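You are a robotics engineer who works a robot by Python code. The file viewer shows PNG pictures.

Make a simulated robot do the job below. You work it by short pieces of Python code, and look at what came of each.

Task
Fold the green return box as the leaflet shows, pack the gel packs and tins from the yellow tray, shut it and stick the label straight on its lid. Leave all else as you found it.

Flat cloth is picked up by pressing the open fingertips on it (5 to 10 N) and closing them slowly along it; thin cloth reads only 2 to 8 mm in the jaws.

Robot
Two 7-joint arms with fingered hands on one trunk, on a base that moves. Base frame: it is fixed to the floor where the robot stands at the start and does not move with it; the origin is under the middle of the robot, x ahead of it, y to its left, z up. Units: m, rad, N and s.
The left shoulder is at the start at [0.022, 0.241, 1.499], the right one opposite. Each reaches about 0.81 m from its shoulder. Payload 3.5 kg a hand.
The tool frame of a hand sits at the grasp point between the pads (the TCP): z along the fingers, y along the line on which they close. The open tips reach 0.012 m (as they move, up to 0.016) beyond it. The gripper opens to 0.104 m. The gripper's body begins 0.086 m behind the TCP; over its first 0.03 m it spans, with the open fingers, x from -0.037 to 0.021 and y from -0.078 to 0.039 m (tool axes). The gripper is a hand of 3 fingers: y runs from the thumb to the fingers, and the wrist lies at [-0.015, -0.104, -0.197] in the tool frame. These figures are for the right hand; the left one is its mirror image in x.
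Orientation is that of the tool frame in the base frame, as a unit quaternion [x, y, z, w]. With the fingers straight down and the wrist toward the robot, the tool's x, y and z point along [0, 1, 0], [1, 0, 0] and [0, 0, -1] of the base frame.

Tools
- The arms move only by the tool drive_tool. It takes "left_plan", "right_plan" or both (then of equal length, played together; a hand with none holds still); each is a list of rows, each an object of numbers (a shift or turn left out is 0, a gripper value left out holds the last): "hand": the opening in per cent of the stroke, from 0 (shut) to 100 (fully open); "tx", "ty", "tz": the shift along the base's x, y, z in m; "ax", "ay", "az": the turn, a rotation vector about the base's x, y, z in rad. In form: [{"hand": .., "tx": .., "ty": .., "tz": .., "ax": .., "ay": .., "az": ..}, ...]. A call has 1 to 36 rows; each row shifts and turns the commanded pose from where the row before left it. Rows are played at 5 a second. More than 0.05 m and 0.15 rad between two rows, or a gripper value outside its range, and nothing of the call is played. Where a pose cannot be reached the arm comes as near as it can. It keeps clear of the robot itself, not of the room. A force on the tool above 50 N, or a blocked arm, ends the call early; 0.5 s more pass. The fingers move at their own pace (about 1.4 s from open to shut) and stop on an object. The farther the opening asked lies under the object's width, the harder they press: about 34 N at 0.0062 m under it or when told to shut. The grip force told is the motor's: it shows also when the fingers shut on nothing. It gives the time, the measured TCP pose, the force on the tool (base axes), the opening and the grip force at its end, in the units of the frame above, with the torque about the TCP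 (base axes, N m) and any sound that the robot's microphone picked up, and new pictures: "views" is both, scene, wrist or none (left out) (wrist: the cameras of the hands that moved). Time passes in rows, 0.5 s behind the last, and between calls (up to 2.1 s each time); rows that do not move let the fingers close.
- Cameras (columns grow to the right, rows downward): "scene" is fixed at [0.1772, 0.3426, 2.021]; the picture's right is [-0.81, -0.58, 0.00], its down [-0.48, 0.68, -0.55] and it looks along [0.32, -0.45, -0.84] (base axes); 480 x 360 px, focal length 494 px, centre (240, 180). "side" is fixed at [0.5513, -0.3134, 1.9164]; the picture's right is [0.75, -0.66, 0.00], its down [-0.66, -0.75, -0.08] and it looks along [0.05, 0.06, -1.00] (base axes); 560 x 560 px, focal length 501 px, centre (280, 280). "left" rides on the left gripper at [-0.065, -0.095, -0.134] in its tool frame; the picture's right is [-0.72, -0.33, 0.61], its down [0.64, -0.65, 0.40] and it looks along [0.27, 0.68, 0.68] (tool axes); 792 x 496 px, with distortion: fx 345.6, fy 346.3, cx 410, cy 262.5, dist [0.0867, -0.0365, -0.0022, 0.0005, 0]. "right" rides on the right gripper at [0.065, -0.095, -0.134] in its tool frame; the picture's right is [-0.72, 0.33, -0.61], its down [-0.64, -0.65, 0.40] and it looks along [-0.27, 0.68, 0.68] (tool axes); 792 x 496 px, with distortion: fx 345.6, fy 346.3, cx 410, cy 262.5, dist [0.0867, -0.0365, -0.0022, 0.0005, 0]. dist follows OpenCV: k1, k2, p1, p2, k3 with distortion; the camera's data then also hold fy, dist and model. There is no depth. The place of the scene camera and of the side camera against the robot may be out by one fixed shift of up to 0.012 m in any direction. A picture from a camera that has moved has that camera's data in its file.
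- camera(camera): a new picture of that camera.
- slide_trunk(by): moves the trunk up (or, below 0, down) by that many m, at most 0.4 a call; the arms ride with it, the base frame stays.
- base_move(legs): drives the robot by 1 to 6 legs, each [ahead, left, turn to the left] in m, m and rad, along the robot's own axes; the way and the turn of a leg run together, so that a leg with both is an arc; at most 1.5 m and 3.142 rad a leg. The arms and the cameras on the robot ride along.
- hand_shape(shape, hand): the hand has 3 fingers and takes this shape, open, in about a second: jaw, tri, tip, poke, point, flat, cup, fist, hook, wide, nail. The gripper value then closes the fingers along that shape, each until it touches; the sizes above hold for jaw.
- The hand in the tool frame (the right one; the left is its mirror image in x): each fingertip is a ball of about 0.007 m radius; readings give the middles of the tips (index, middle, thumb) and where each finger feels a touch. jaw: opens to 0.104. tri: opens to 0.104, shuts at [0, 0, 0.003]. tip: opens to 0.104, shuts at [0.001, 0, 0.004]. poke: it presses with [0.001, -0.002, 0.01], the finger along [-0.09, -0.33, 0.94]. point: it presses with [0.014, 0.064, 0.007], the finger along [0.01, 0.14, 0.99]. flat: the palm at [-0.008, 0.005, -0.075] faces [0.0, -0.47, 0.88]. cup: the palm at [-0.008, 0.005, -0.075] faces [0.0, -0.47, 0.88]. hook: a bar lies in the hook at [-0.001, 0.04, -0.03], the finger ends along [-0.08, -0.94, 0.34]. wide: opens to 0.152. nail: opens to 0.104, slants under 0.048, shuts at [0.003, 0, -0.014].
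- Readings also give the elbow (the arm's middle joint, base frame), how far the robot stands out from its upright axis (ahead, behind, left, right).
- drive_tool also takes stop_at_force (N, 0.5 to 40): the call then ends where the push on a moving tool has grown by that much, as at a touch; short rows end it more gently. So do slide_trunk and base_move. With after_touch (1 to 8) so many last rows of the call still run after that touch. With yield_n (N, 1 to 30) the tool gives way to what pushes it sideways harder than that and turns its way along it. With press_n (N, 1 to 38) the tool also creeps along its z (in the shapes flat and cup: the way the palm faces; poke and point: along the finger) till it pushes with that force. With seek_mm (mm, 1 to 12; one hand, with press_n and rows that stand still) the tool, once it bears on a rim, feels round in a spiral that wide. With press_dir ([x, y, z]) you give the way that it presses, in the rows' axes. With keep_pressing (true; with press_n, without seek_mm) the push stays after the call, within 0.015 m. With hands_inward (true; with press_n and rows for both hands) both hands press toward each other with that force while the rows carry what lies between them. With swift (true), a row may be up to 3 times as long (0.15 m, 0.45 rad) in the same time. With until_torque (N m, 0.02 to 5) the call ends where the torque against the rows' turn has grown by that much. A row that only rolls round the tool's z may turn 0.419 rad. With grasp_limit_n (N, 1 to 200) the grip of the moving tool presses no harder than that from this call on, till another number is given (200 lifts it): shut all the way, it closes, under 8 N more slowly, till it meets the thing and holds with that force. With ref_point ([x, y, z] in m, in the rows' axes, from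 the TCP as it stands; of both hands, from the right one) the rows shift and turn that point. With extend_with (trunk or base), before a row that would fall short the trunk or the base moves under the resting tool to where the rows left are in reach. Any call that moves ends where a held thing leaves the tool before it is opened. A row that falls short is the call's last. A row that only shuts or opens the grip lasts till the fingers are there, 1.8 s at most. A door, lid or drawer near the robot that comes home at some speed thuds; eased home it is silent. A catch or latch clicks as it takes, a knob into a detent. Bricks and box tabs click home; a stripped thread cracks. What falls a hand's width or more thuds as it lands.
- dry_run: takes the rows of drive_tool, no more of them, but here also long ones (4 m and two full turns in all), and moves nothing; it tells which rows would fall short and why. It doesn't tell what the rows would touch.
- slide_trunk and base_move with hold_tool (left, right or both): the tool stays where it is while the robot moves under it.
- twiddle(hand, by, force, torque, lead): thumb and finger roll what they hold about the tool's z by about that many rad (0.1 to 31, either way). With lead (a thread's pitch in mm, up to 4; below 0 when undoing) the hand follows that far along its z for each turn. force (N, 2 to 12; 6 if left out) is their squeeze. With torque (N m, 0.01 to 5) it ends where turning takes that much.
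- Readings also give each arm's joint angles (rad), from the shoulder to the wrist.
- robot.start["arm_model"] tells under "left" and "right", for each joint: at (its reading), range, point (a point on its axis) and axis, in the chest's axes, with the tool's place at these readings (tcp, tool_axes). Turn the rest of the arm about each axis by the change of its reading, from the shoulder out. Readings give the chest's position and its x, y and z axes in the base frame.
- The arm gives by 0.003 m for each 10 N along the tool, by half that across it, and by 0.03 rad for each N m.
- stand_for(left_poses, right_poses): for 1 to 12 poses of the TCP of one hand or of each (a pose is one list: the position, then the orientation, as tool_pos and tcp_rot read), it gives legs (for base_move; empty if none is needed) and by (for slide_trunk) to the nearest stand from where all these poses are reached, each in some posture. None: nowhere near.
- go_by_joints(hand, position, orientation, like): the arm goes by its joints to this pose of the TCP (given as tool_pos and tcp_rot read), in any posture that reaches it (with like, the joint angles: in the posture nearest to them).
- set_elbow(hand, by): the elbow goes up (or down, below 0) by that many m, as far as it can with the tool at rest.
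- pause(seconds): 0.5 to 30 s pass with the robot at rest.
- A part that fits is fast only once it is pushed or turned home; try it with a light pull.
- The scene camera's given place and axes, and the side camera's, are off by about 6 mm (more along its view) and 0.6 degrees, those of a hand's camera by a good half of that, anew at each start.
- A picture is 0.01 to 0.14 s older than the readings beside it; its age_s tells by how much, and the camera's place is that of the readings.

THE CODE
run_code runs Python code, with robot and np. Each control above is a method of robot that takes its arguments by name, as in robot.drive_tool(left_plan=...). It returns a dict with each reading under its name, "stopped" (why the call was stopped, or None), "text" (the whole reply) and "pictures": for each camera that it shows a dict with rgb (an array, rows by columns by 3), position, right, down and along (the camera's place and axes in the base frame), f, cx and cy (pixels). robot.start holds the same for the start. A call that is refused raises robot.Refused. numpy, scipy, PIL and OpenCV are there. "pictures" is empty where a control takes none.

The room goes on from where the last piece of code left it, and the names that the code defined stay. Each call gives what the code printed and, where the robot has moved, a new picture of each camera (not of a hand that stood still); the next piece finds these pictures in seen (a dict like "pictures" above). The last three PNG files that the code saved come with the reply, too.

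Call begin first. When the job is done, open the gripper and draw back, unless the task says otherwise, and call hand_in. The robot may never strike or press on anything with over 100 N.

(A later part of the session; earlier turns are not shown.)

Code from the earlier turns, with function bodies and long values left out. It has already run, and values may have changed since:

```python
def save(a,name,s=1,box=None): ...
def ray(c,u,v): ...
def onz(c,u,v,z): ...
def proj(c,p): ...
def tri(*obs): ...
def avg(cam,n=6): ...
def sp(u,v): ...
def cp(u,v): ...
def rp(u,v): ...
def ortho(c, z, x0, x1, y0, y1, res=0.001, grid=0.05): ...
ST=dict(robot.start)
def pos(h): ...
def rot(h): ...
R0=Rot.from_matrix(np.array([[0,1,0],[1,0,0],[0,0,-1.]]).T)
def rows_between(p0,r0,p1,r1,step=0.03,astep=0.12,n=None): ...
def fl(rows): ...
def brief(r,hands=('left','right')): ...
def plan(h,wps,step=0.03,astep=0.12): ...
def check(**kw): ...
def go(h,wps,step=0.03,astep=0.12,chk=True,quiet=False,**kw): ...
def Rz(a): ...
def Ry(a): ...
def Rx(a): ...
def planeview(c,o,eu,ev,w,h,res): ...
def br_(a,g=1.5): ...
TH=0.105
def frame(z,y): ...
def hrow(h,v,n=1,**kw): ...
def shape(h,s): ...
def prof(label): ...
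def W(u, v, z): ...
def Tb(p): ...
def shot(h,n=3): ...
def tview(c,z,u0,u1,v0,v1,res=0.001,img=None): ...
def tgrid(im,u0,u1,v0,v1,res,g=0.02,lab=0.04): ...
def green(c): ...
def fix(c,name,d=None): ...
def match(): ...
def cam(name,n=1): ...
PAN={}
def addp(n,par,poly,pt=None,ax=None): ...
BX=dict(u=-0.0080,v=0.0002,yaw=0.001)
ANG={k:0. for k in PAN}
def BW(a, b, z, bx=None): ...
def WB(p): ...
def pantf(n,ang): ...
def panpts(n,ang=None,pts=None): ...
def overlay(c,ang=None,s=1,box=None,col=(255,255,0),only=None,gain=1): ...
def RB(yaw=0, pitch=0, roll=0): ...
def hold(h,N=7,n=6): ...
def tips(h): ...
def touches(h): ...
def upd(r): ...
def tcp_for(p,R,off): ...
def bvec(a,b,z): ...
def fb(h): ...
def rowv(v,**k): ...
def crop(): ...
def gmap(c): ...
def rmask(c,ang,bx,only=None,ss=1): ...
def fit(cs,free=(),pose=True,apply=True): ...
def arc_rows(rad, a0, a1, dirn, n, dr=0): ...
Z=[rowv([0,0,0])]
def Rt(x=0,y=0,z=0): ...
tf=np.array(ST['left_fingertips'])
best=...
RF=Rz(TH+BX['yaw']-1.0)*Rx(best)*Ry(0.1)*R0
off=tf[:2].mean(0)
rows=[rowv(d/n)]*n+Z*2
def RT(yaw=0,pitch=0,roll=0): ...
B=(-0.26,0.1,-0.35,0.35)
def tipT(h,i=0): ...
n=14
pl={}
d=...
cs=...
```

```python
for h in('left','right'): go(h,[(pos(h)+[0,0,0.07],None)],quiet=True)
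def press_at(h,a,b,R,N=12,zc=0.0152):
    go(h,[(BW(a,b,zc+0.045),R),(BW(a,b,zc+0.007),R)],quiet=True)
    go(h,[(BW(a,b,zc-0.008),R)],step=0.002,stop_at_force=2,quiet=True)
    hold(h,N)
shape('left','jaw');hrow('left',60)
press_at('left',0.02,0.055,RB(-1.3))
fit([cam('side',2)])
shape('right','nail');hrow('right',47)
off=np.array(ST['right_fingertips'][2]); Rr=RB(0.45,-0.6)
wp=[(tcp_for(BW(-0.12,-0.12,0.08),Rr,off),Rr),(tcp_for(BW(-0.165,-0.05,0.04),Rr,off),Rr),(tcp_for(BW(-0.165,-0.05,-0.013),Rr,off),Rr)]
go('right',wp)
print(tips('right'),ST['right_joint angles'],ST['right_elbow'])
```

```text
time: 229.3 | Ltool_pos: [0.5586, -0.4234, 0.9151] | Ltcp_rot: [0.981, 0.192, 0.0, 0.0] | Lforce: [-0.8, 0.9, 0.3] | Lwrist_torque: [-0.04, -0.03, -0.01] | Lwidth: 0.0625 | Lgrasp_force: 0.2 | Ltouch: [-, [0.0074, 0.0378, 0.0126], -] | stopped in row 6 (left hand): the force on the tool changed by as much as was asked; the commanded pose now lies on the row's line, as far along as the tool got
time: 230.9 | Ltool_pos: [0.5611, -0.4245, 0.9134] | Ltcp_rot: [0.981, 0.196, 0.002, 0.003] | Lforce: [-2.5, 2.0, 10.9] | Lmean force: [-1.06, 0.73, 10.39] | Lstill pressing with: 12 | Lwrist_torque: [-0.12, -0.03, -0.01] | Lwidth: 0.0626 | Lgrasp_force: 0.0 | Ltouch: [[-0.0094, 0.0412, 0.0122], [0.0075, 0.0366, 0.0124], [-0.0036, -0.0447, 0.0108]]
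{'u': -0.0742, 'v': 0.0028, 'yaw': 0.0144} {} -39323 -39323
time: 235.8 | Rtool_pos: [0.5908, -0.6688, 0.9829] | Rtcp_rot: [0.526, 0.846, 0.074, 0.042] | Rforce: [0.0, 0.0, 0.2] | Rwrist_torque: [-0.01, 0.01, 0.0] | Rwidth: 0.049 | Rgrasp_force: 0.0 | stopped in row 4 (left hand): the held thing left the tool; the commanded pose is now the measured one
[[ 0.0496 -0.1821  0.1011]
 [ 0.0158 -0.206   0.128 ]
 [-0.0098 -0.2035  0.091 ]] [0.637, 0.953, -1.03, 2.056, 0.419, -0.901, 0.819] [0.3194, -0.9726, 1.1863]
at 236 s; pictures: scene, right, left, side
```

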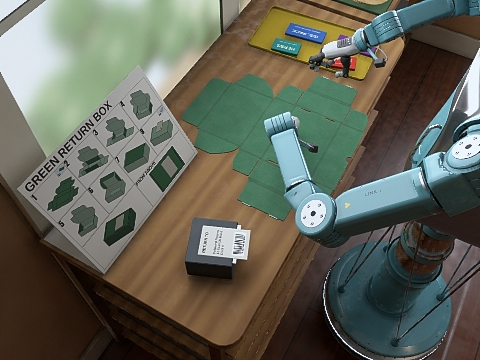

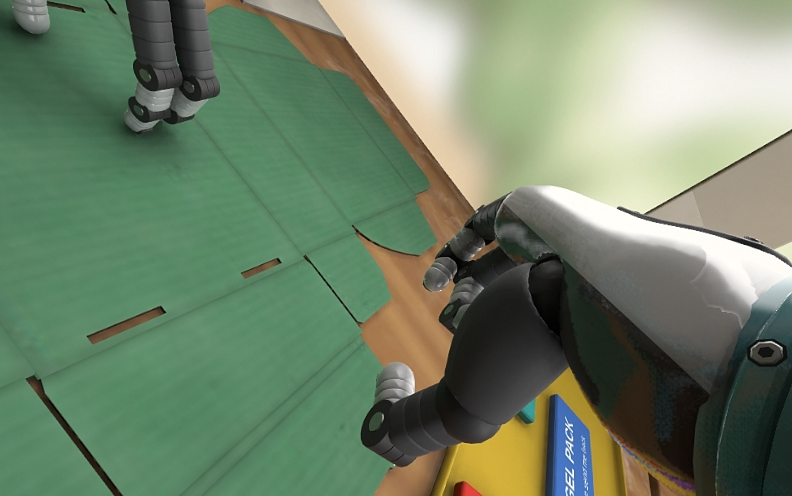

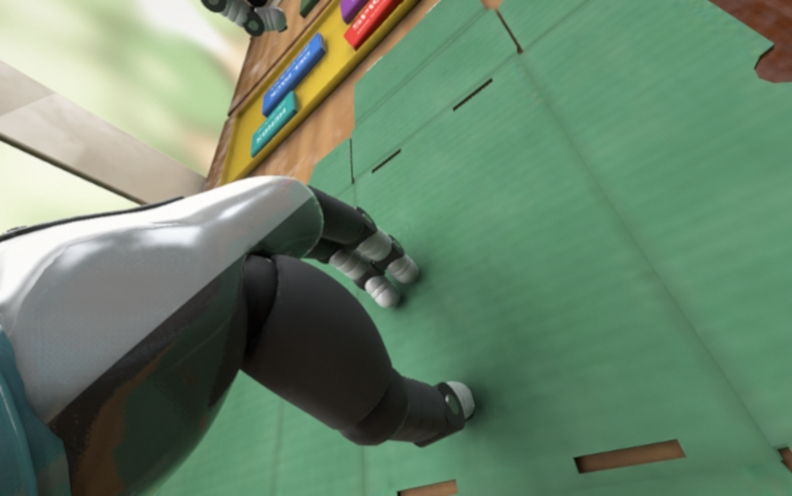

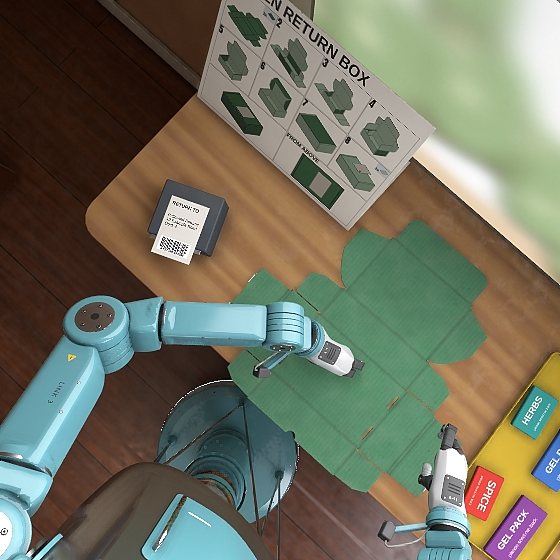

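```python
print(ST['text'])
def path(h,wps,step=0.03,astep=0.12,chk=True,quiet=True,**kw):
    # like go, but resumes after a false 'held thing left' stop
    wps=[(np.array(w[0],float),w[1] if len(w)>1 else None) for w in wps]
    for attempt in range(6):
        p,r_=pos(h),rot(h); rows=[];own=[]
        for i,(p1,r1) in enumerate(wps):
            r1=r1 if r1 is not None else r_
            rs=rows_between(p,r_,p1,r1,step,astep); rows+=rs; own+=[i]*len(rs); p,r_=p1,r1
        rows=fl(rows)
        if chk and not check(**{h+'_plan':rows[:36]}): raise Exception('dry run short')
        r=upd(robot.drive_tool(**{h+'_plan':rows[:36]},**kw))
        if r['stopped'] and 'held thing left' in r['text']:
            import re
            k=int(re.search(r'stopped in row (\d+)',r['text']).group(1)) if 'stopped in row' in r['text'] else len(rows[:36])
            print('resume after:',r['stopped']); wps=wps[own[min(k,len(own))-1]:]; continue
        if r['stopped'] or any('out of reach' in k for k in r): brief(r,(h,)); return r
        if len(rows)>36: wps=wps[own[36]:]; continue
        break
    if not quiet: brief(r,(h,))
    return r
if 'left_still pressing with' not in ST: hold('left',12)
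path('right',wp,quiet=False)
print(tips('right'),ST['right_joint angles'],ST['right_elbow'],fb('left'))
```

```text
time: 235.8
left_tool_pos: [0.5612, -0.4283, 0.9145]
left_tcp_rot: [0.98, 0.197, 0.001, 0.002]
left_force: [2.3, -3.5, 10.4]
left_still pressing with: 12
left_wrist_torque: [0.1, 0.04, 0.03]
left_width: 0.0619
left_grasp_force: 0.1
left_shape: jaw
left_fingertips: [[-0.006, 0.0427, 0.0028], [0.0111, 0.036, 0.0031], [-0.0006, -0.0382, 0.003]]
left_touch: [-, [0.0084, 0.0372, 0.012], [-0.0045, -0.0429, 0.0111]]
left_joint angles: [0.827, 0.457, -1.143, 1.463, 1.187, -0.922, -0.522]
left_elbow: [0.3194, -0.1464, 1.1471]
right_tool_pos: [0.5908, -0.6688, 0.9829]
right_tcp_rot: [0.526, 0.846, 0.074, 0.042]
right_force: [0.0, 0.0, 0.2]
right_wrist_torque: [-0.01, 0.01, 0.0]
right_width: 0.049
right_grasp_force: 0.0
right_shape: nail
right_fingertips: [[0.001, 0.0322, -0.0129], [-0.01, -0.0025, -0.0463], [0.0006, -0.0317, -0.0137]]
right_joint angles: [0.637, 0.953, -1.03, 2.056, 0.419, -0.901, 0.819]
right_elbow: [0.3194, -0.9726, 1.1863]
right joints allow a turn about the tool's z of: [1.396, -3.665]
trunk travel left (down, up): [-0.433, 0.321]
robot x, y, heading: [0.1148, -0.5256, 0.106]
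stands out: [0.516, 0.24, 0.425, 0.546]
chest position: [0.1292, -0.5217, 1.3405]
chest axes: [[0.9932, 0.1069, -0.0457], [-0.1069, 0.9943, 0.0007], [0.0455, 0.0042, 0.999]]
stopped in row 4 (left hand): the held thing left the tool; the commanded pose is now the measured one
time: 238.5 | Rtool_pos: [0.4153, -0.5324, 0.8934] | Rtcp_rot: [0.459, 0.837, 0.26, 0.144] | Rforce: [-0.4, 0.0, -1.2] | Rwrist_torque: [-0.03, -0.03, 0.01] | Rwidth: 0.049 | Rgrasp_force: 0.1
[[-0.1191 -0.0272  0.0223]
 [-0.1572 -0.0577  0.0301]
 [-0.1667 -0.0506 -0.0133]] [-0.15, 0.555, -1.009, 1.974, -1.14, -0.618, 1.408] [0.1521, -0.8999, 1.0725] [-0.9055  0.0079 11.8   ]
at 238 s; pictures: scene, right, side
```

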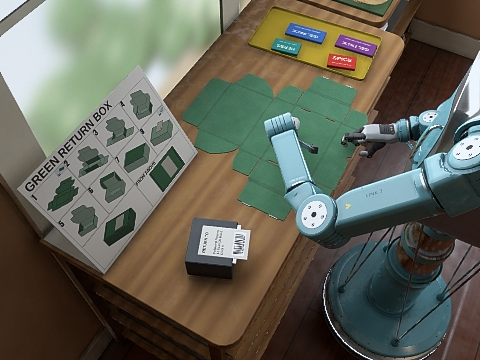

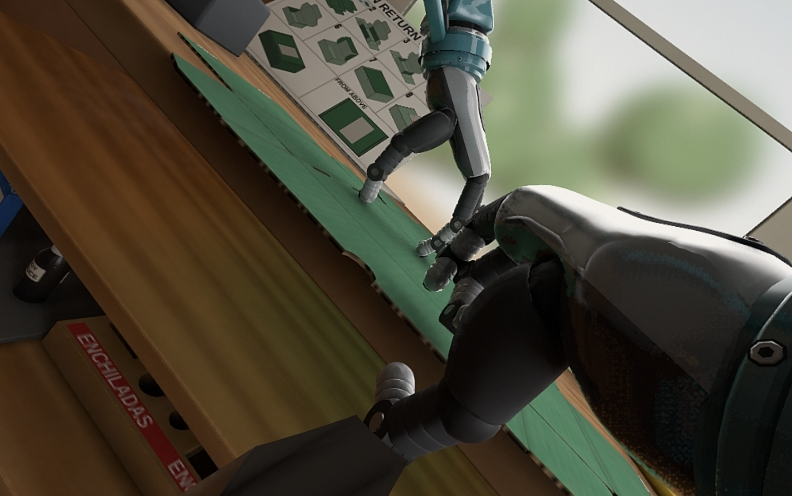

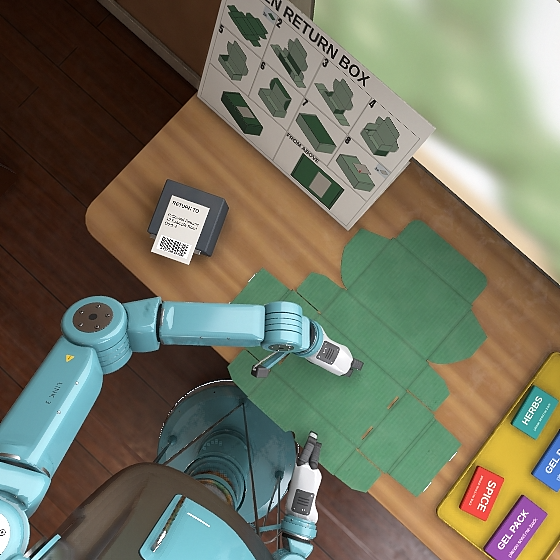

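```python
def ballpos(hinge,dirn,r,th,along,offn=0.0085):
    # hinge: distance of crease from the box centre along dirn; along: coordinate along the crease
    t=np.radians(th); o=hinge+r*np.cos(t)+offn*np.sin(t); z=0.0015+r*np.sin(t)-offn*np.cos(t)
    return (dirn[0]*o,along,z) if dirn[0] else (along,dirn[1]*o,z)
def still(h,n=4):
    r=upd(robot.drive_tool(**{h+'_plan':Z*n})); return r
path('right',[(tcp_for(BW(-0.136,-0.05,-0.013),Rr,off),Rr)],step=0.008)
still('right',6); f0=fb('right'); print(f0,tips('right')[2],ST.get('right_touch'))
for th,r_ in [(0,.062),(5,.062),(10,.061),(20,.058),(30,.056),(45,.055),(60,.055)]:
    path('right',[(tcp_for(BW(*ballpos(.074,(-1,0),r_,th,-0.05)),Rr,off),Rr)],step=0.004)
    still('right',6); print(th,(fb('right')-f0).round(2),tips('right')[2],ST.get('right_touch'),fb('left').round(1))
c1=cam('right')
for th in (45,30,15):
    path('right',[(tcp_for(BW(*ballpos(.074,(-1,0),.055,th,-0.05)),Rr,off),Rr)],step=0.005)
    still('right',6); print(th,(fb('right')-f0).round(2),tips('right')[2],ST.get('right_touch'),fb('left').round(1))
save(c1['rgb'],'a.png')
```

```text
[0.1088 0.0675 0.08  ] [-0.1359 -0.0479 -0.0135] None
0 [-0.11 -0.21 -0.11] [-0.1342 -0.0505 -0.0081] None [-0.4 -0.1 12.5]
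5 [ 0.64 -0.28 -1.97] [-0.1399 -0.0508 -0.0017] [None, None, [0.0007, -0.0277, -0.0185]] [ 0.1 -0.8 12.1]
10 [-1.57 -0.85 -2.55] [-0.1366 -0.05    0.0049] [None, None, [-0.0001, -0.0276, -0.0178]] [-1.   0.8 12. ]
20 [-3.34 -1.2  -3.76] [-0.1315 -0.0508  0.0131] [None, None, [0.0003, -0.0279, -0.0179]] [ 2.2 -2.8 12.2]
30 [-3.47 -2.2  -3.79] [-0.1274 -0.0499  0.0212] [None, None, [0.0, -0.0274, -0.0167]] [ 1.8 -0.2 12.6]
45 [-3.89 -3.04 -3.54] [-0.1178 -0.0505  0.0328] [None, None, [-0.0014, -0.0274, -0.0158]] [ 2.5  1.5 12. ]
60 [-3.19 -3.06 -3.6 ] [-0.1106 -0.0488  0.046 ] [None, None, [-0.0017, -0.0263, -0.015]] [ 1.9  0.9 11.7]
45 [-1.25 -0.01 -2.43] [-0.1177 -0.0479  0.0344] [None, None, [-0.0017, -0.0268, -0.0149]] [ 0.9  1.5 12. ]
30 [-0.12  0.18  0.01] [-0.125  -0.0511  0.02  ] None [ 0.7  0.8 11.4]
15 [-0.22 -0.21 -0.13] [-0.1301 -0.0521  0.0067] None [-0.4  0.6 11.7]
at 268 s; pictures: scene, right, side, a.png
```

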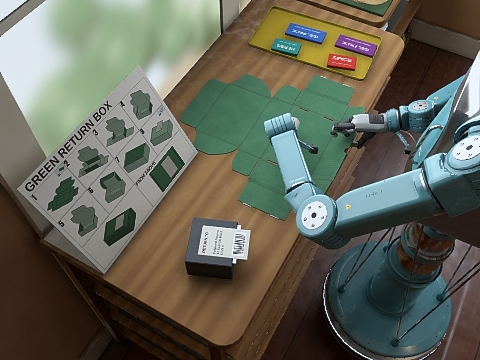

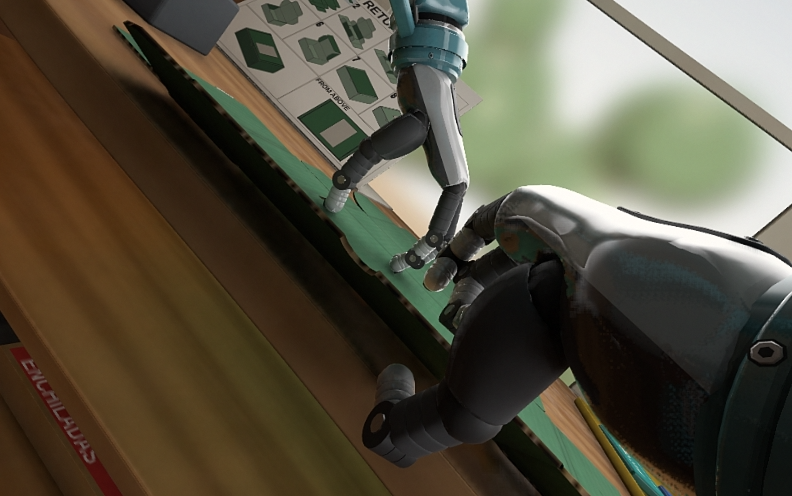

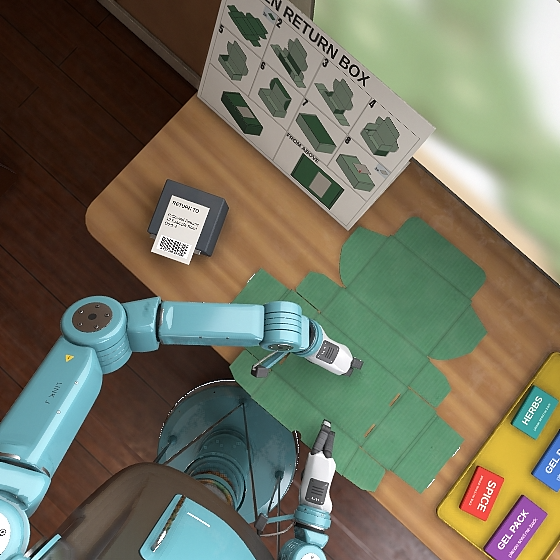

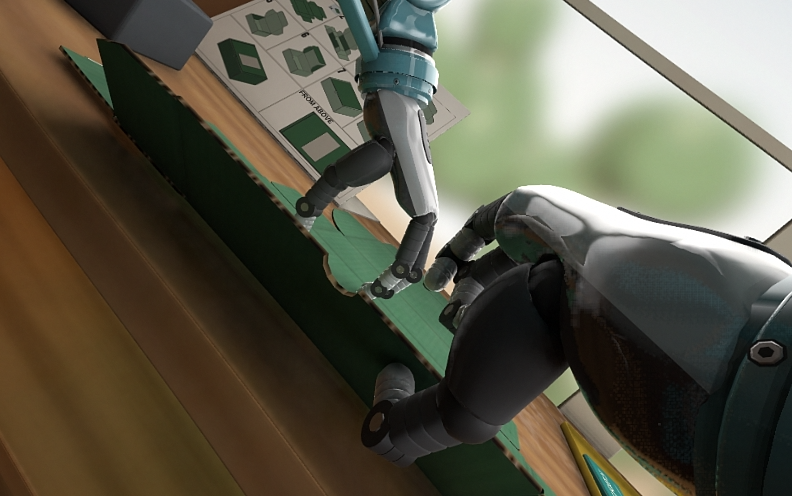

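```python
HS={ # (y,z): index PIP,DIP,tip ; middle PIP,DIP,tip ; thumb MCP,IP,tip   (x for the right hand)
('jaw',100):[(.046,-.038),(.054,-.0126),(.0585,.003),(.064,-.046),(.065,-.016),(.059,.004),(-.044,-.057),(-.056,-.020),(-.0596,.002)],
('jaw',37):[(.0416,-.036),(.034,-.010),(.026,.004),(.052,-.038),(.043,-.011),(.027,.004),(-.040,-.054),(-.036,-.019),(-.026,.003)],
('jaw',0):[(.019,-.037),(.011,-.011),(.005,.004),(.033,-.034),(.016,-.009),(.004,.004),(-.027,-.054),(-.017,-.019),(-.005,.002)],
('nail',45):[(.057,-.044),(.044,-.021),(.030,-.0134),(.032,-.034),(.003,-.035),(-.004,-.047),(-.046,-.058),(-.052,-.024),(-.030,-.0145)],
('nail',0):[(.039,-.037),(.022,-.017),(.004,-.014),(.032,-.034),(.003,-.035),(-.004,-.047),(-.040,-.054),(-.031,-.023),(-.006,-.015)],
('poke',0):[(.017,-.037),(.008,-.0126),(0,.0035),(.032,-.034),(.003,-.035),(-.004,-.047),(-.046,-.057),(-.023,-.029),(-.003,-.041)],
('point',0):[(.055,-.043),(.062,-.017),(.063,0),(.026,-.035),(-.003,-.04),(-.007,-.057),(-.021,-.054),(.010,-.028),(.031,-.026)],
('wide',100):[(.069,-.054),(.078,-.031),(.082,-.0147),(.076,-.062),(.082,-.032),(.083,-.013),(-.043,-.061),(-.068,-.030),(-.084,-.014)],
('flat',0):[(.063,-.05),(.084,-.035),(.0966,-.0245),(.066,-.05),(.09,-.031),(.106,-.019),(.005,-.075),(.035,-.057),(.055,-.046)]}
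HX={'jaw':[.008,.007,.006,-.016,-.013,-.011,.004,.002,0],'nail':[.007,.003,.001,-.015,-.011,-.009,.004,.002,0],'poke':[.007,.004,.002,-.015,-.011,-.009,.005,.007,.007],
'point':[.012,.013,.014,-.015,-.011,-.010,.012,.016,.017],'wide':[.008,.007,.006,-.016,-.013,-.011,.004,.002,0],'flat':[.012,.012,.012,-.015,-.013,-.011,.03,.042,.05]}
def handpts(h,sh,op=0):
    ks=sorted(k[1] for k in HS if k[0]==sh); A=np.array([HS[(sh,k)] for k in ks])
    yz=np.array([[np.interp(op,ks,A[:,i,j]) for j in (0,1)] for i in range(9)])
    J=np.c_[HX[sh],yz]; seg=[]
    for nm,b,j,rs in(('idx',(.009,.032,-.087),0,(.011,.009,.008,.007)),('mid',(-.016,.032,-.087),3,(.011,.009,.008,.007)),('thb',(.004,-.028,-.102),6,(.017,.013,.009,.0072))):
        ch=[np.array(b)]+list(J[j:j+3])
        for i in range(3): seg.append((nm+str(i),ch[i],ch[i+1],rs[i],rs[i+1]))
    for x in(.005,-.014): seg.append(('palm',np.array([x,.025,-.09]),np.array([x,-.045,-.128]),.014,.022))
    seg.append(('wrist',np.array([-.008,-.06,-.145]),np.array([-.015,-.104,-.197]),.036,.047))
    seg.append(('cam',np.array([.065,-.097,-.138]),np.array([.02,-.08,-.16]),.022,.012))
    P_=[];R_=[];N_=[]
    for nm,a,b,r0,r1 in seg:
        for t in np.linspace(0,1,max(3,int(np.linalg.norm(b-a)/0.004))): P_.append(a+(b-a)*t);R_.append(r0+(r1-r0)*t);N_.append(nm)
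    P_=np.array(P_)
    if h=='left': P_[:,0]*=-1
    return P_,np.array(R_),np.array(N_)
def handB(h,p,R,sh,op=0):
    P_,R_,N_=handpts(h,sh,op); return WB(np.array(p)+R.apply(P_)),R_,N_
def pdist(n,pts,ang):
    M,t=pantf(n,ang); q=(pts-t)@M; pl=PAN[n]['poly']; a=pl;b=np.roll(pl,-1,0)
    d=q[:,None,:2]-a[None]; e=(b-a)[None]; s=np.clip((d*e).sum(2)/(e*e).sum(2),0,1)
    de=np.linalg.norm(d-s[...,None]*e,axis=2).min(1)
    x,y=q[:,0:1],q[:,1:2]
    with np.errstate(divide='ignore',invalid='ignore'):
        ins=(((a[:,1]>y)!=(b[:,1]>y))&(x<(b[:,0]-a[:,0])*(y-a[:,1])/(b[:,1]-a[:,1])+a[:,0])).sum(1)%2==1
    return np.hypot(np.where(ins,0,de),q[:,2])-0.0015
def clear(h,p,R,sh,op=0,ang=None,other=None,lim=0.008):
    P_,R_,N_=handB(h,p,R,sh,op); ang=ang or ANG; out=[]
    for n in PAN:
        d=pdist(n,P_,ang)-R_; i=d.argmin()
        if d[i]<lim: out.append('%s-%s %.1f'%(N_[i],n,d[i]*1000))
    on=Tb(BW(*P_.T).T)[:,0]>-0.197-R_
    d=np.where(on,P_[:,2]-R_,1); i=d.argmin()
    if d[i]<lim: out.append('%s-table %.1f'%(N_[i],d[i]*1000))
    if other is not None:
        Q,S_,M_=other; d=np.linalg.norm(P_[:,None]-Q[None],axis=2)-R_[:,None]-S_[None]; i,j=np.unravel_index(d.argmin(),d.shape)
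        if d[i,j]<0.025: out.append('%s-OTHER.%s %.1f'%(N_[i],M_[j],d[i,j]*1000))
    return out
ANG['F']=33
cs=[cam('side',2),cam('scene',2),cam('left',2)]
fit(cs[:2]); fit(cs,free=['F'])
save(overlay(cs[0],s=3,box=(200,200,520,520)),'a.png'); save(overlay(cs[2],s=1.4),'b.png');save(overlay(cam('right'),s=1.4,gain=1.8),'c.png')
```

```text
{'u': -0.0715, 'v': 0.0026, 'yaw': 0.0392} {} -51087 -51087
{'u': -0.0719, 'v': 0.0011, 'yaw': 0.0442} {'F': 29.1} -263132 -263132
at 268 s; pictures: a.png, b.png, c.png
```

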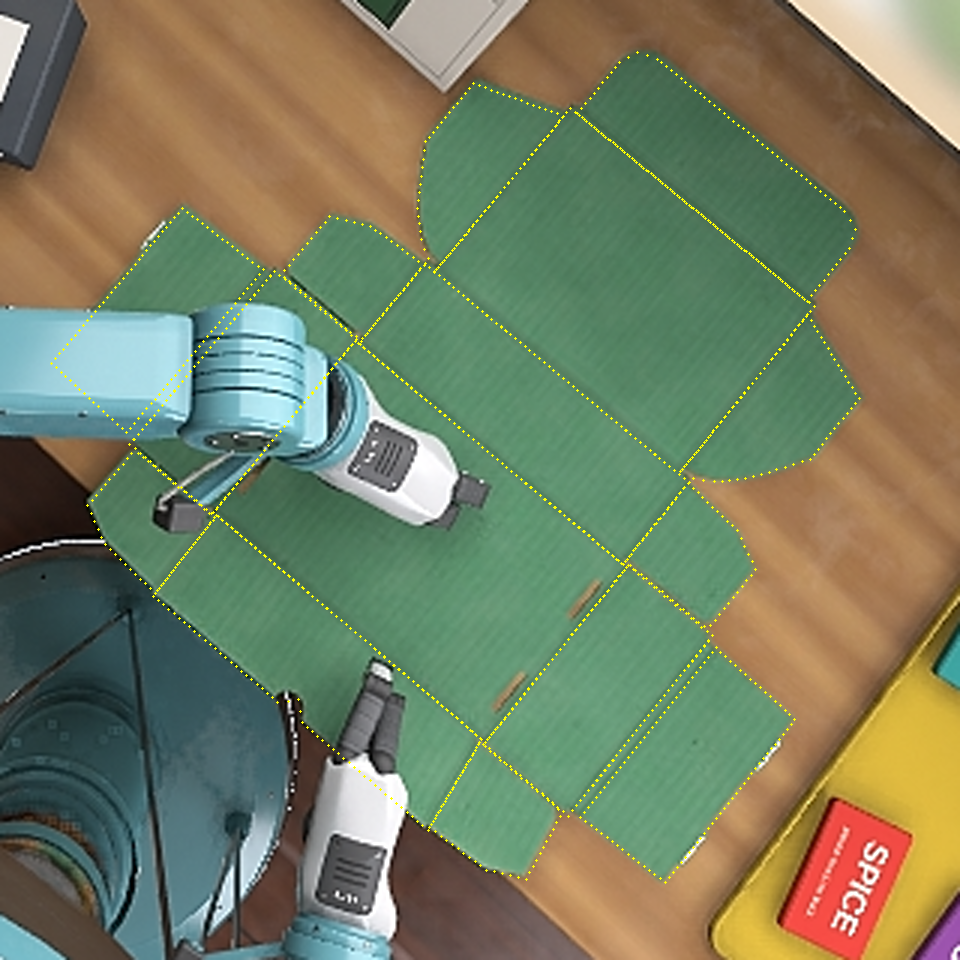

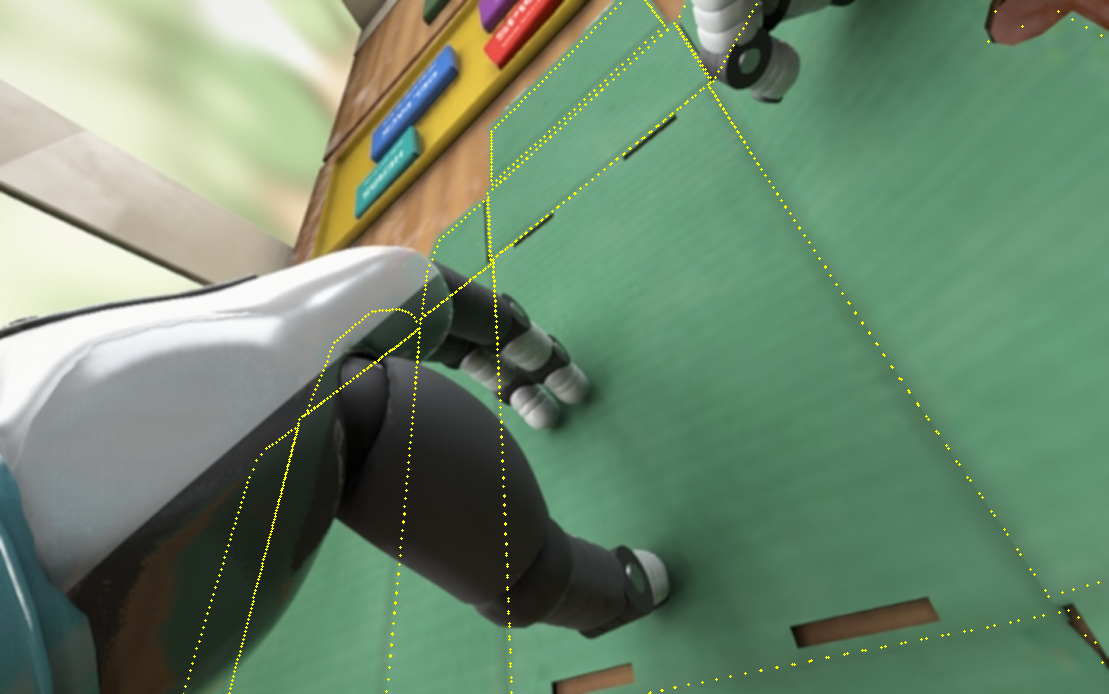

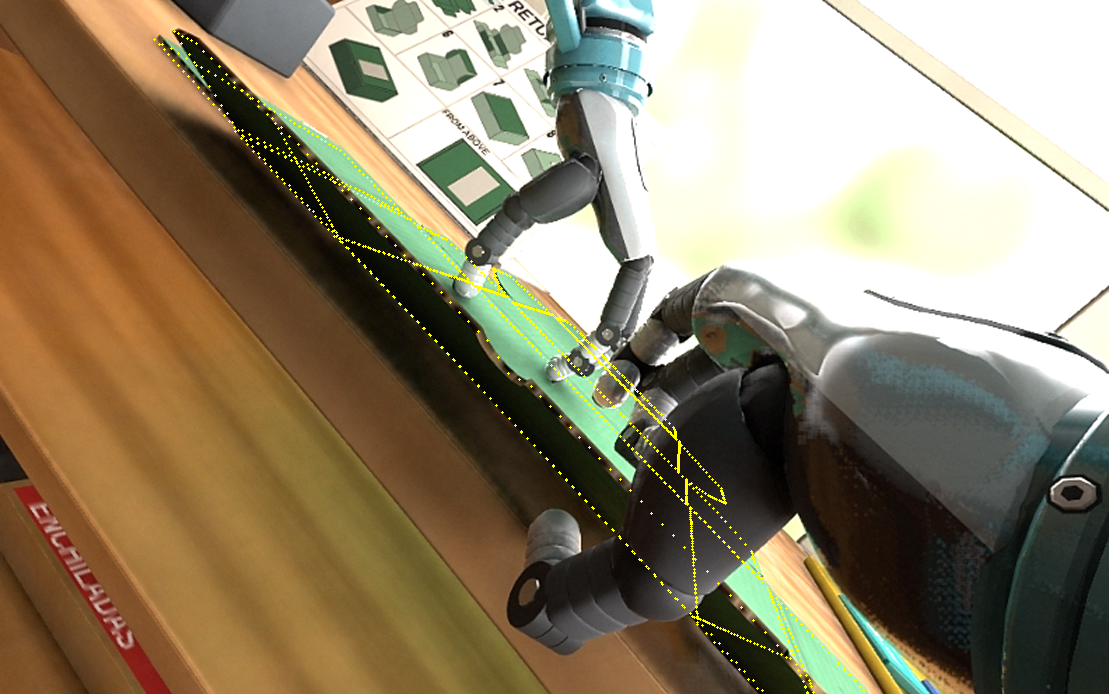

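```python
BX.update(u=-0.0717,v=0.002,yaw=0.041)
OFFP={'left':np.array([-0.002,0,0.0035]),'right':np.array([0.002,0,0.0035])}
RL=RB(-1.45,-0.5); pL=tcp_for(BW(-0.015,0.005,0.0102),RL,OFFP['left']); oL=handB('left',pL,RL,'poke')
Rr=RB(0.25,-0.35); off=np.array([0.0005,-0.032,-0.0135])
for th in (20,40,60,80,100,118):
    a=dict(ANG,F=max(th,29))
    p=tcp_for(BW(*ballpos(.074,(-1,0),.056,th,-0.032)),Rr,off)
    print(th,clear('right',p,Rr,'nail',47,a,oL),clear('left',pL,RL,'poke',0,a))
wp=[(tcp_for(BW(*ballpos(.074,(-1,0),.056,th,-0.032)),Rr,off),Rr) for th in (20,40,60,80,100,118)]
check(right_plan=plan('right',wp))
check(left_plan=plan('left',[(pL+[0,0,0.05],RL),(pL,RL)]))
```

```text
20 ['thb2-F 6.3', 'thb2-table 7.0', 'idx0-OTHER.idx0 24.9'] ['idx2-base 0.2', 'idx2-table 3.2']
40 ['thb2-F -2.5', 'idx0-OTHER.idx0 19.1'] ['idx2-base 0.2', 'idx2-table 3.2']
60 ['thb2-F -2.4', 'idx0-OTHER.idx0 11.4'] ['idx2-base 0.2', 'cam-eFL 7.3', 'idx2-table 3.2']
80 ['thb2-F -2.1', 'idx1-OTHER.idx0 8.5'] ['idx2-base 0.2', 'cam-eFL -0.3', 'idx2-table 3.2']
100 ['thb2-F -1.5', 'idx1-OTHER.mid0 7.7'] ['idx2-base 0.2', 'idx2-table 3.2']
118 ['thb2-F -0.9', 'idx2-OTHER.mid0 4.6'] ['idx2-base 0.2', 'thb0-F -1.8', 'idx2-table 3.2']
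at 268 s; pictures: scene, side
```

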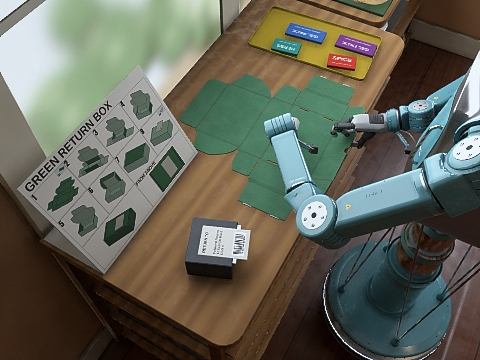

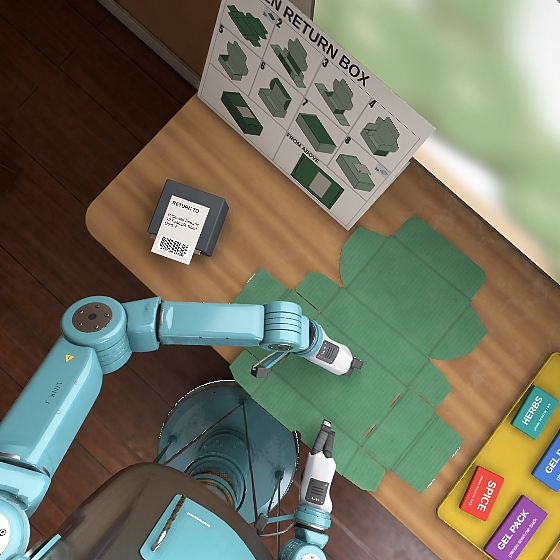

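```python
RL=RB(-1.45,-0.28); pL=tcp_for(BW(-0.005,0.018,0.0102),RL,OFFP['left']); oL=handB('left',pL,RL,'poke')
bb=-0.036
for th in (40,80,118):
    a=dict(ANG,F=max(th,29))
    p=tcp_for(BW(*ballpos(.074,(-1,0),.056,th,bb)),Rr,off)
    print(th,clear('right',p,Rr,'nail',47,a,oL),clear('left',pL,RL,'poke',0,a))
path('left',[(pos('left')+[0,0,0.04],None)]); shape('left','poke')
def press_p(h,p,R,N,up=0.04):
    path(h,[(p+[0,0,up],R),(p+[0,0,0.007],R)])
    path(h,[(p-[0,0,0.008],R)],step=0.002,stop_at_force=2)
    hold(h,N)
press_p('left',pL,RL,17)
def sweep(h,R,off,hinge,dirn,r_,ths,along,offn=0.0095,log=True,step=0.006):
    for th in ths:
        r=path(h,[(tcp_for(BW(*ballpos(hinge,dirn,r_,th,along,offn)),R,off),R)],step=step)
        if log:
            still(h,4); o='left' if h=='right' else 'right'
            print(th,fb(h).round(1),WB(pos(h)+rot(h).apply(off)),ST.get(h+'_touch'),fb(o).round(1))
            if np.linalg.norm(fb(h))>14: print('HIGH FORCE'); return False
        if r['stopped']: return False
    return True
sweep('right',Rr,off,.074,(-1,0),.056,[20,35,50,65,80,95,105,112,100,88,78],bb)
cs=[cam('side',2),cam('scene',2),cam('right',2)]
ANG['F']=85
fit(cs[:2]); fit(cs[:2],free=['F'])
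save(overlay(cs[0],s=3,box=(200,200,520,520)),'a.png');save(overlay(cs[2],s=1.4,gain=1.5),'c.png')
```

```text
40 ['thb2-F -2.5'] ['idx2-base 0.2', 'idx2-table 3.2']
80 ['thb2-F -2.1', 'idx0-OTHER.idx0 7.1'] ['idx2-base 0.2', 'idx2-table 3.2']
118 ['thb2-F -0.9', 'idx1-OTHER.mid0 7.0'] ['idx2-base 0.2', 'idx2-table 3.2']
time: 273.6 | Ltool_pos: [0.5421, -0.4638, 0.9129] | Ltcp_rot: [0.981, 0.131, 0.016, 0.14] | Lforce: [-0.1, 0.2, 1.5] | Lwrist_torque: [-0.01, -0.01, 0.0] | Lwidth: 0.0 | Lgrasp_force: 0.1 | Ltouch: [[-0.0037, 0.0011, 0.0096], -, -] | stopped in row 7 (left hand): the force on the tool changed by as much as was asked; the commanded pose now lies on the row's line, as far along as the tool got
time: 275.3 | Ltool_pos: [0.5417, -0.4634, 0.9115] | Ltcp_rot: [0.981, 0.13, 0.017, 0.145] | Lforce: [-2.6, 1.9, 15.5] | Lmean force: [-2.75, 0.34, 14.55] | Lstill pressing with: 17 | Lwrist_torque: [-0.12, 0.1, -0.02] | Lwidth: 0.0 | Lgrasp_force: 0.0 | Ltouch: [[-0.0042, 0.0028, 0.0098], -, -]
20 [-0.4  0.   0.2] [-0.1296 -0.037   0.0128] None [-2.9  2.8 16.9]
35 [-0.6 -1.  -1.5] [-0.1255 -0.0358  0.0249] [None, None, [-0.0007, -0.0266, -0.0176]] [-4.   3.8 17.6]
50 [-1.1 -0.6 -3.6] [-0.1173 -0.0355  0.037 ] [None, None, [-0.0012, -0.0257, -0.0166]] [-3.   2.9 16.9]
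65 [-2.9 -0.3 -4.2] [-0.1059 -0.0362  0.0484] [None, None, [-0.0008, -0.0261, -0.0151]] [ 0.  -2.6 15.9]
80 [-3.2 -0.4 -3.2] [-0.094  -0.0353  0.0561] [None, None, [-0.0008, -0.0259, -0.0115]] [-1.2  1.  18.5]
95 [-4.   0.6 -1.4] [-0.0779 -0.0366  0.0577] [None, None, [-0.003, -0.0272, -0.0061]] [-0.7  2.1 17. ]
105 [-3.8  0.1 -0.6] [-0.0696 -0.0364  0.0605] [None, None, [-0.0027, -0.0278, -0.0052]] [ 0.1  1.3 17.7]
112 [-2.9 -1.3  1.2] [-0.0611 -0.0359  0.0576] [None, None, [-0.0033, -0.0269, -0.0047]] [ 0.8  0.1 16.4]
100 [-2.1 -0.  -0.1] [-0.0742 -0.0352  0.0547] [None, None, [-0.001, -0.0281, -0.0049]] [-0.4  1.8 18.2]
88 [-0.7 -0.1  0. ] [-0.0834 -0.0364  0.0574] [None, None, [-0.0023, -0.0268, -0.0067]] [-0.9  2.1 17.8]
78 [-0.3 -0.2  0. ] [-0.0953 -0.0362  0.0546] None [-0.8  2.1 17. ]
{'u': -0.0691, 'v': 0.0014, 'yaw': 0.0476} {} -44867 -44867
{'u': -0.0684, 'v': 0.0016, 'yaw': 0.0456} {'F': 78.9} -45262 -45262
at 299 s; pictures: scene, right, left, side, a.png, c.png
```

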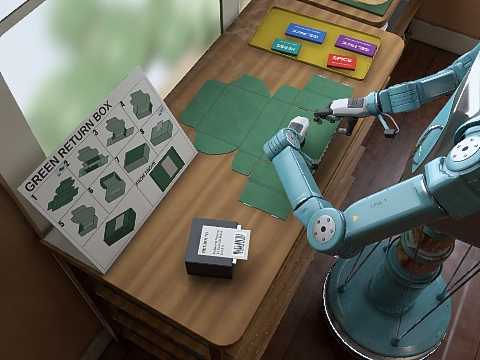

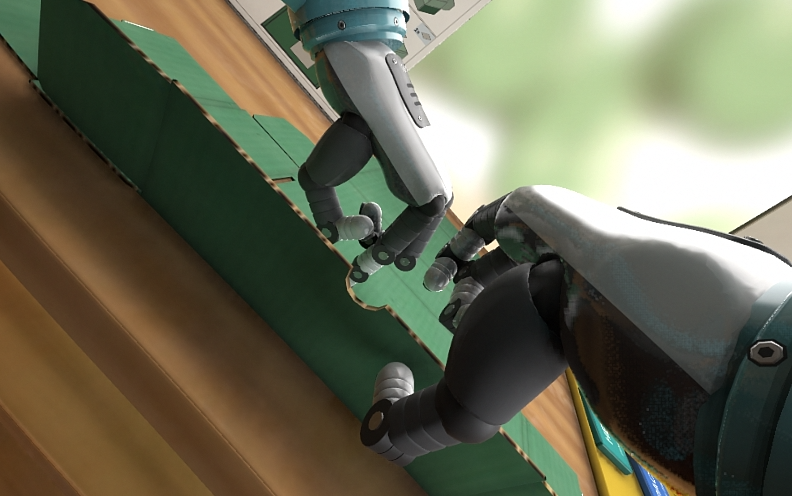

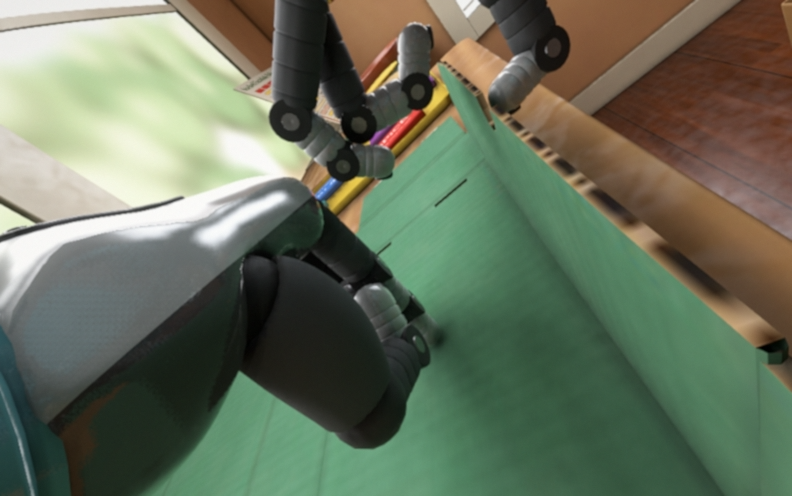

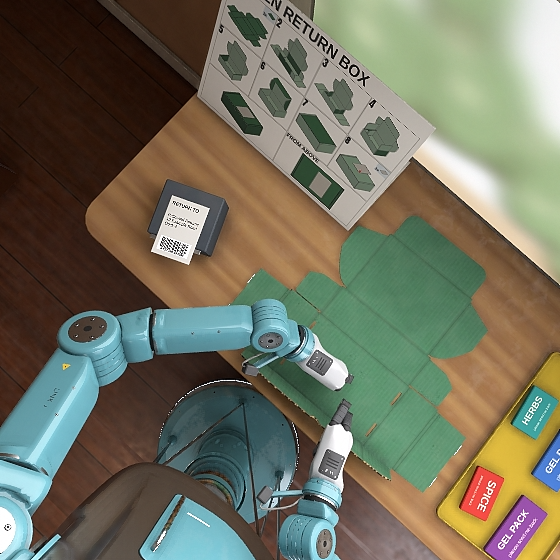

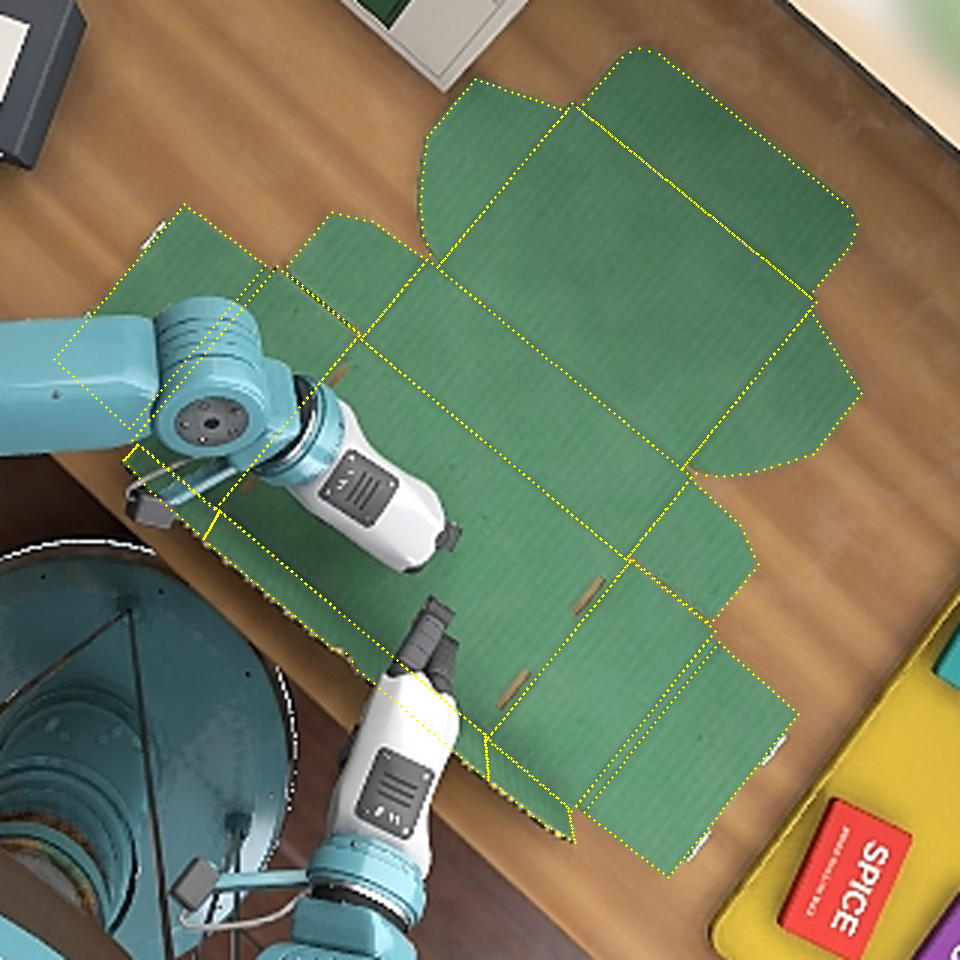

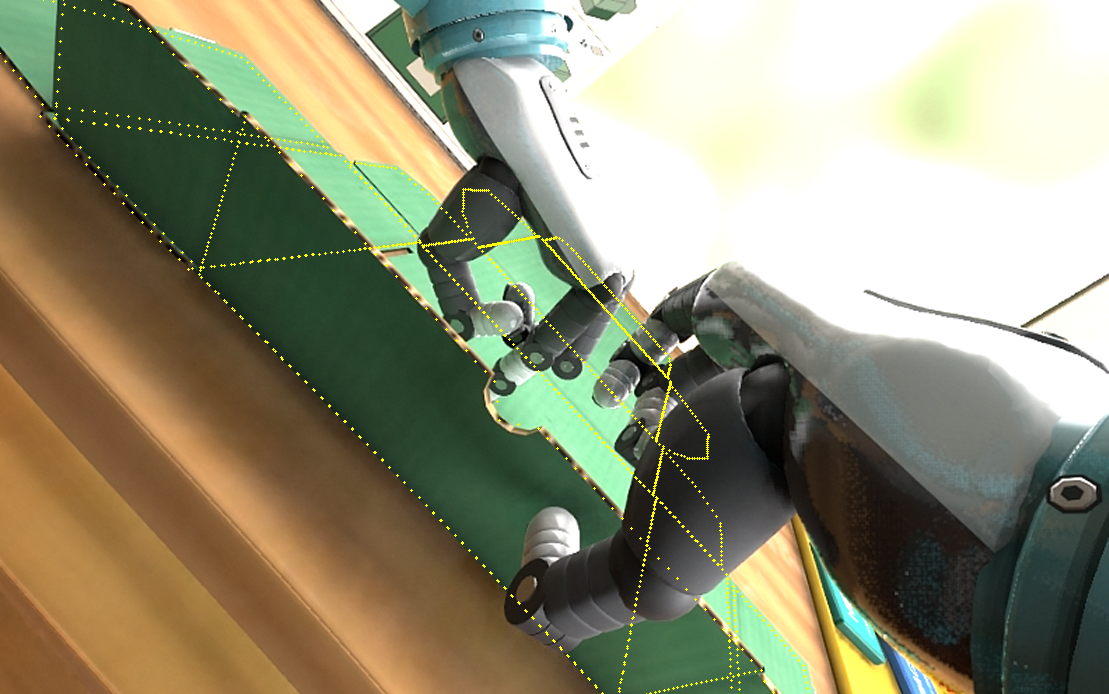

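```python
sweep('right',Rr,off,.074,(-1,0),.056,[95,110,120,105,90,75],bb)
cs=[cam('side',2),cam('scene',2),cam('right',2)]
ANG['F']=88
fit(cs[:2],free=['F']);fit(cs[:2],free=['F'])
save(overlay(cs[0],s=3,box=(200,200,520,520)),'a.png');save(overlay(cs[2],s=1.4,gain=1.5),'c.png')
```

```text
95 [-2.   0.2 -0.8] [-0.079  -0.0345  0.0582] [None, None, [-0.0033, -0.0275, -0.006]] [-0.1  0.3 16.3]
110 [-3.2  0.4  0.6] [-0.0656 -0.0381  0.0579] [None, None, [-0.0028, -0.0279, -0.0053]] [ 0.3  1.  17.6]
120 [-3.8 -0.7  0.8] [-0.0535 -0.0354  0.0559] [None, None, [-0.0035, -0.0269, -0.0057]] [ 0.1  0.5 17.8]
105 [-1.3  0.1  0.3] [-0.0683 -0.0363  0.0556] [None, None, [-0.0016, -0.0276, -0.0045]] [ 2.3 -3.3 16.3]
90 [ 0.3 -0.1 -0.3] [-0.0833 -0.0354  0.0581] None [ 1.4 -6.3 15.8]
75 [ 0.3 -0.4 -0. ] [-0.0973 -0.0386  0.0534] None [ 1.4 -6.4 16.1]
{'u': -0.0679, 'v': 0.0017, 'yaw': 0.0478} {'F': 90.8} -43887 -43887
{'u': -0.0679, 'v': 0.0017, 'yaw': 0.0478} {'F': 90.8} -43887 -43887
at 313 s; pictures: scene, left, side, a.png, c.png
```

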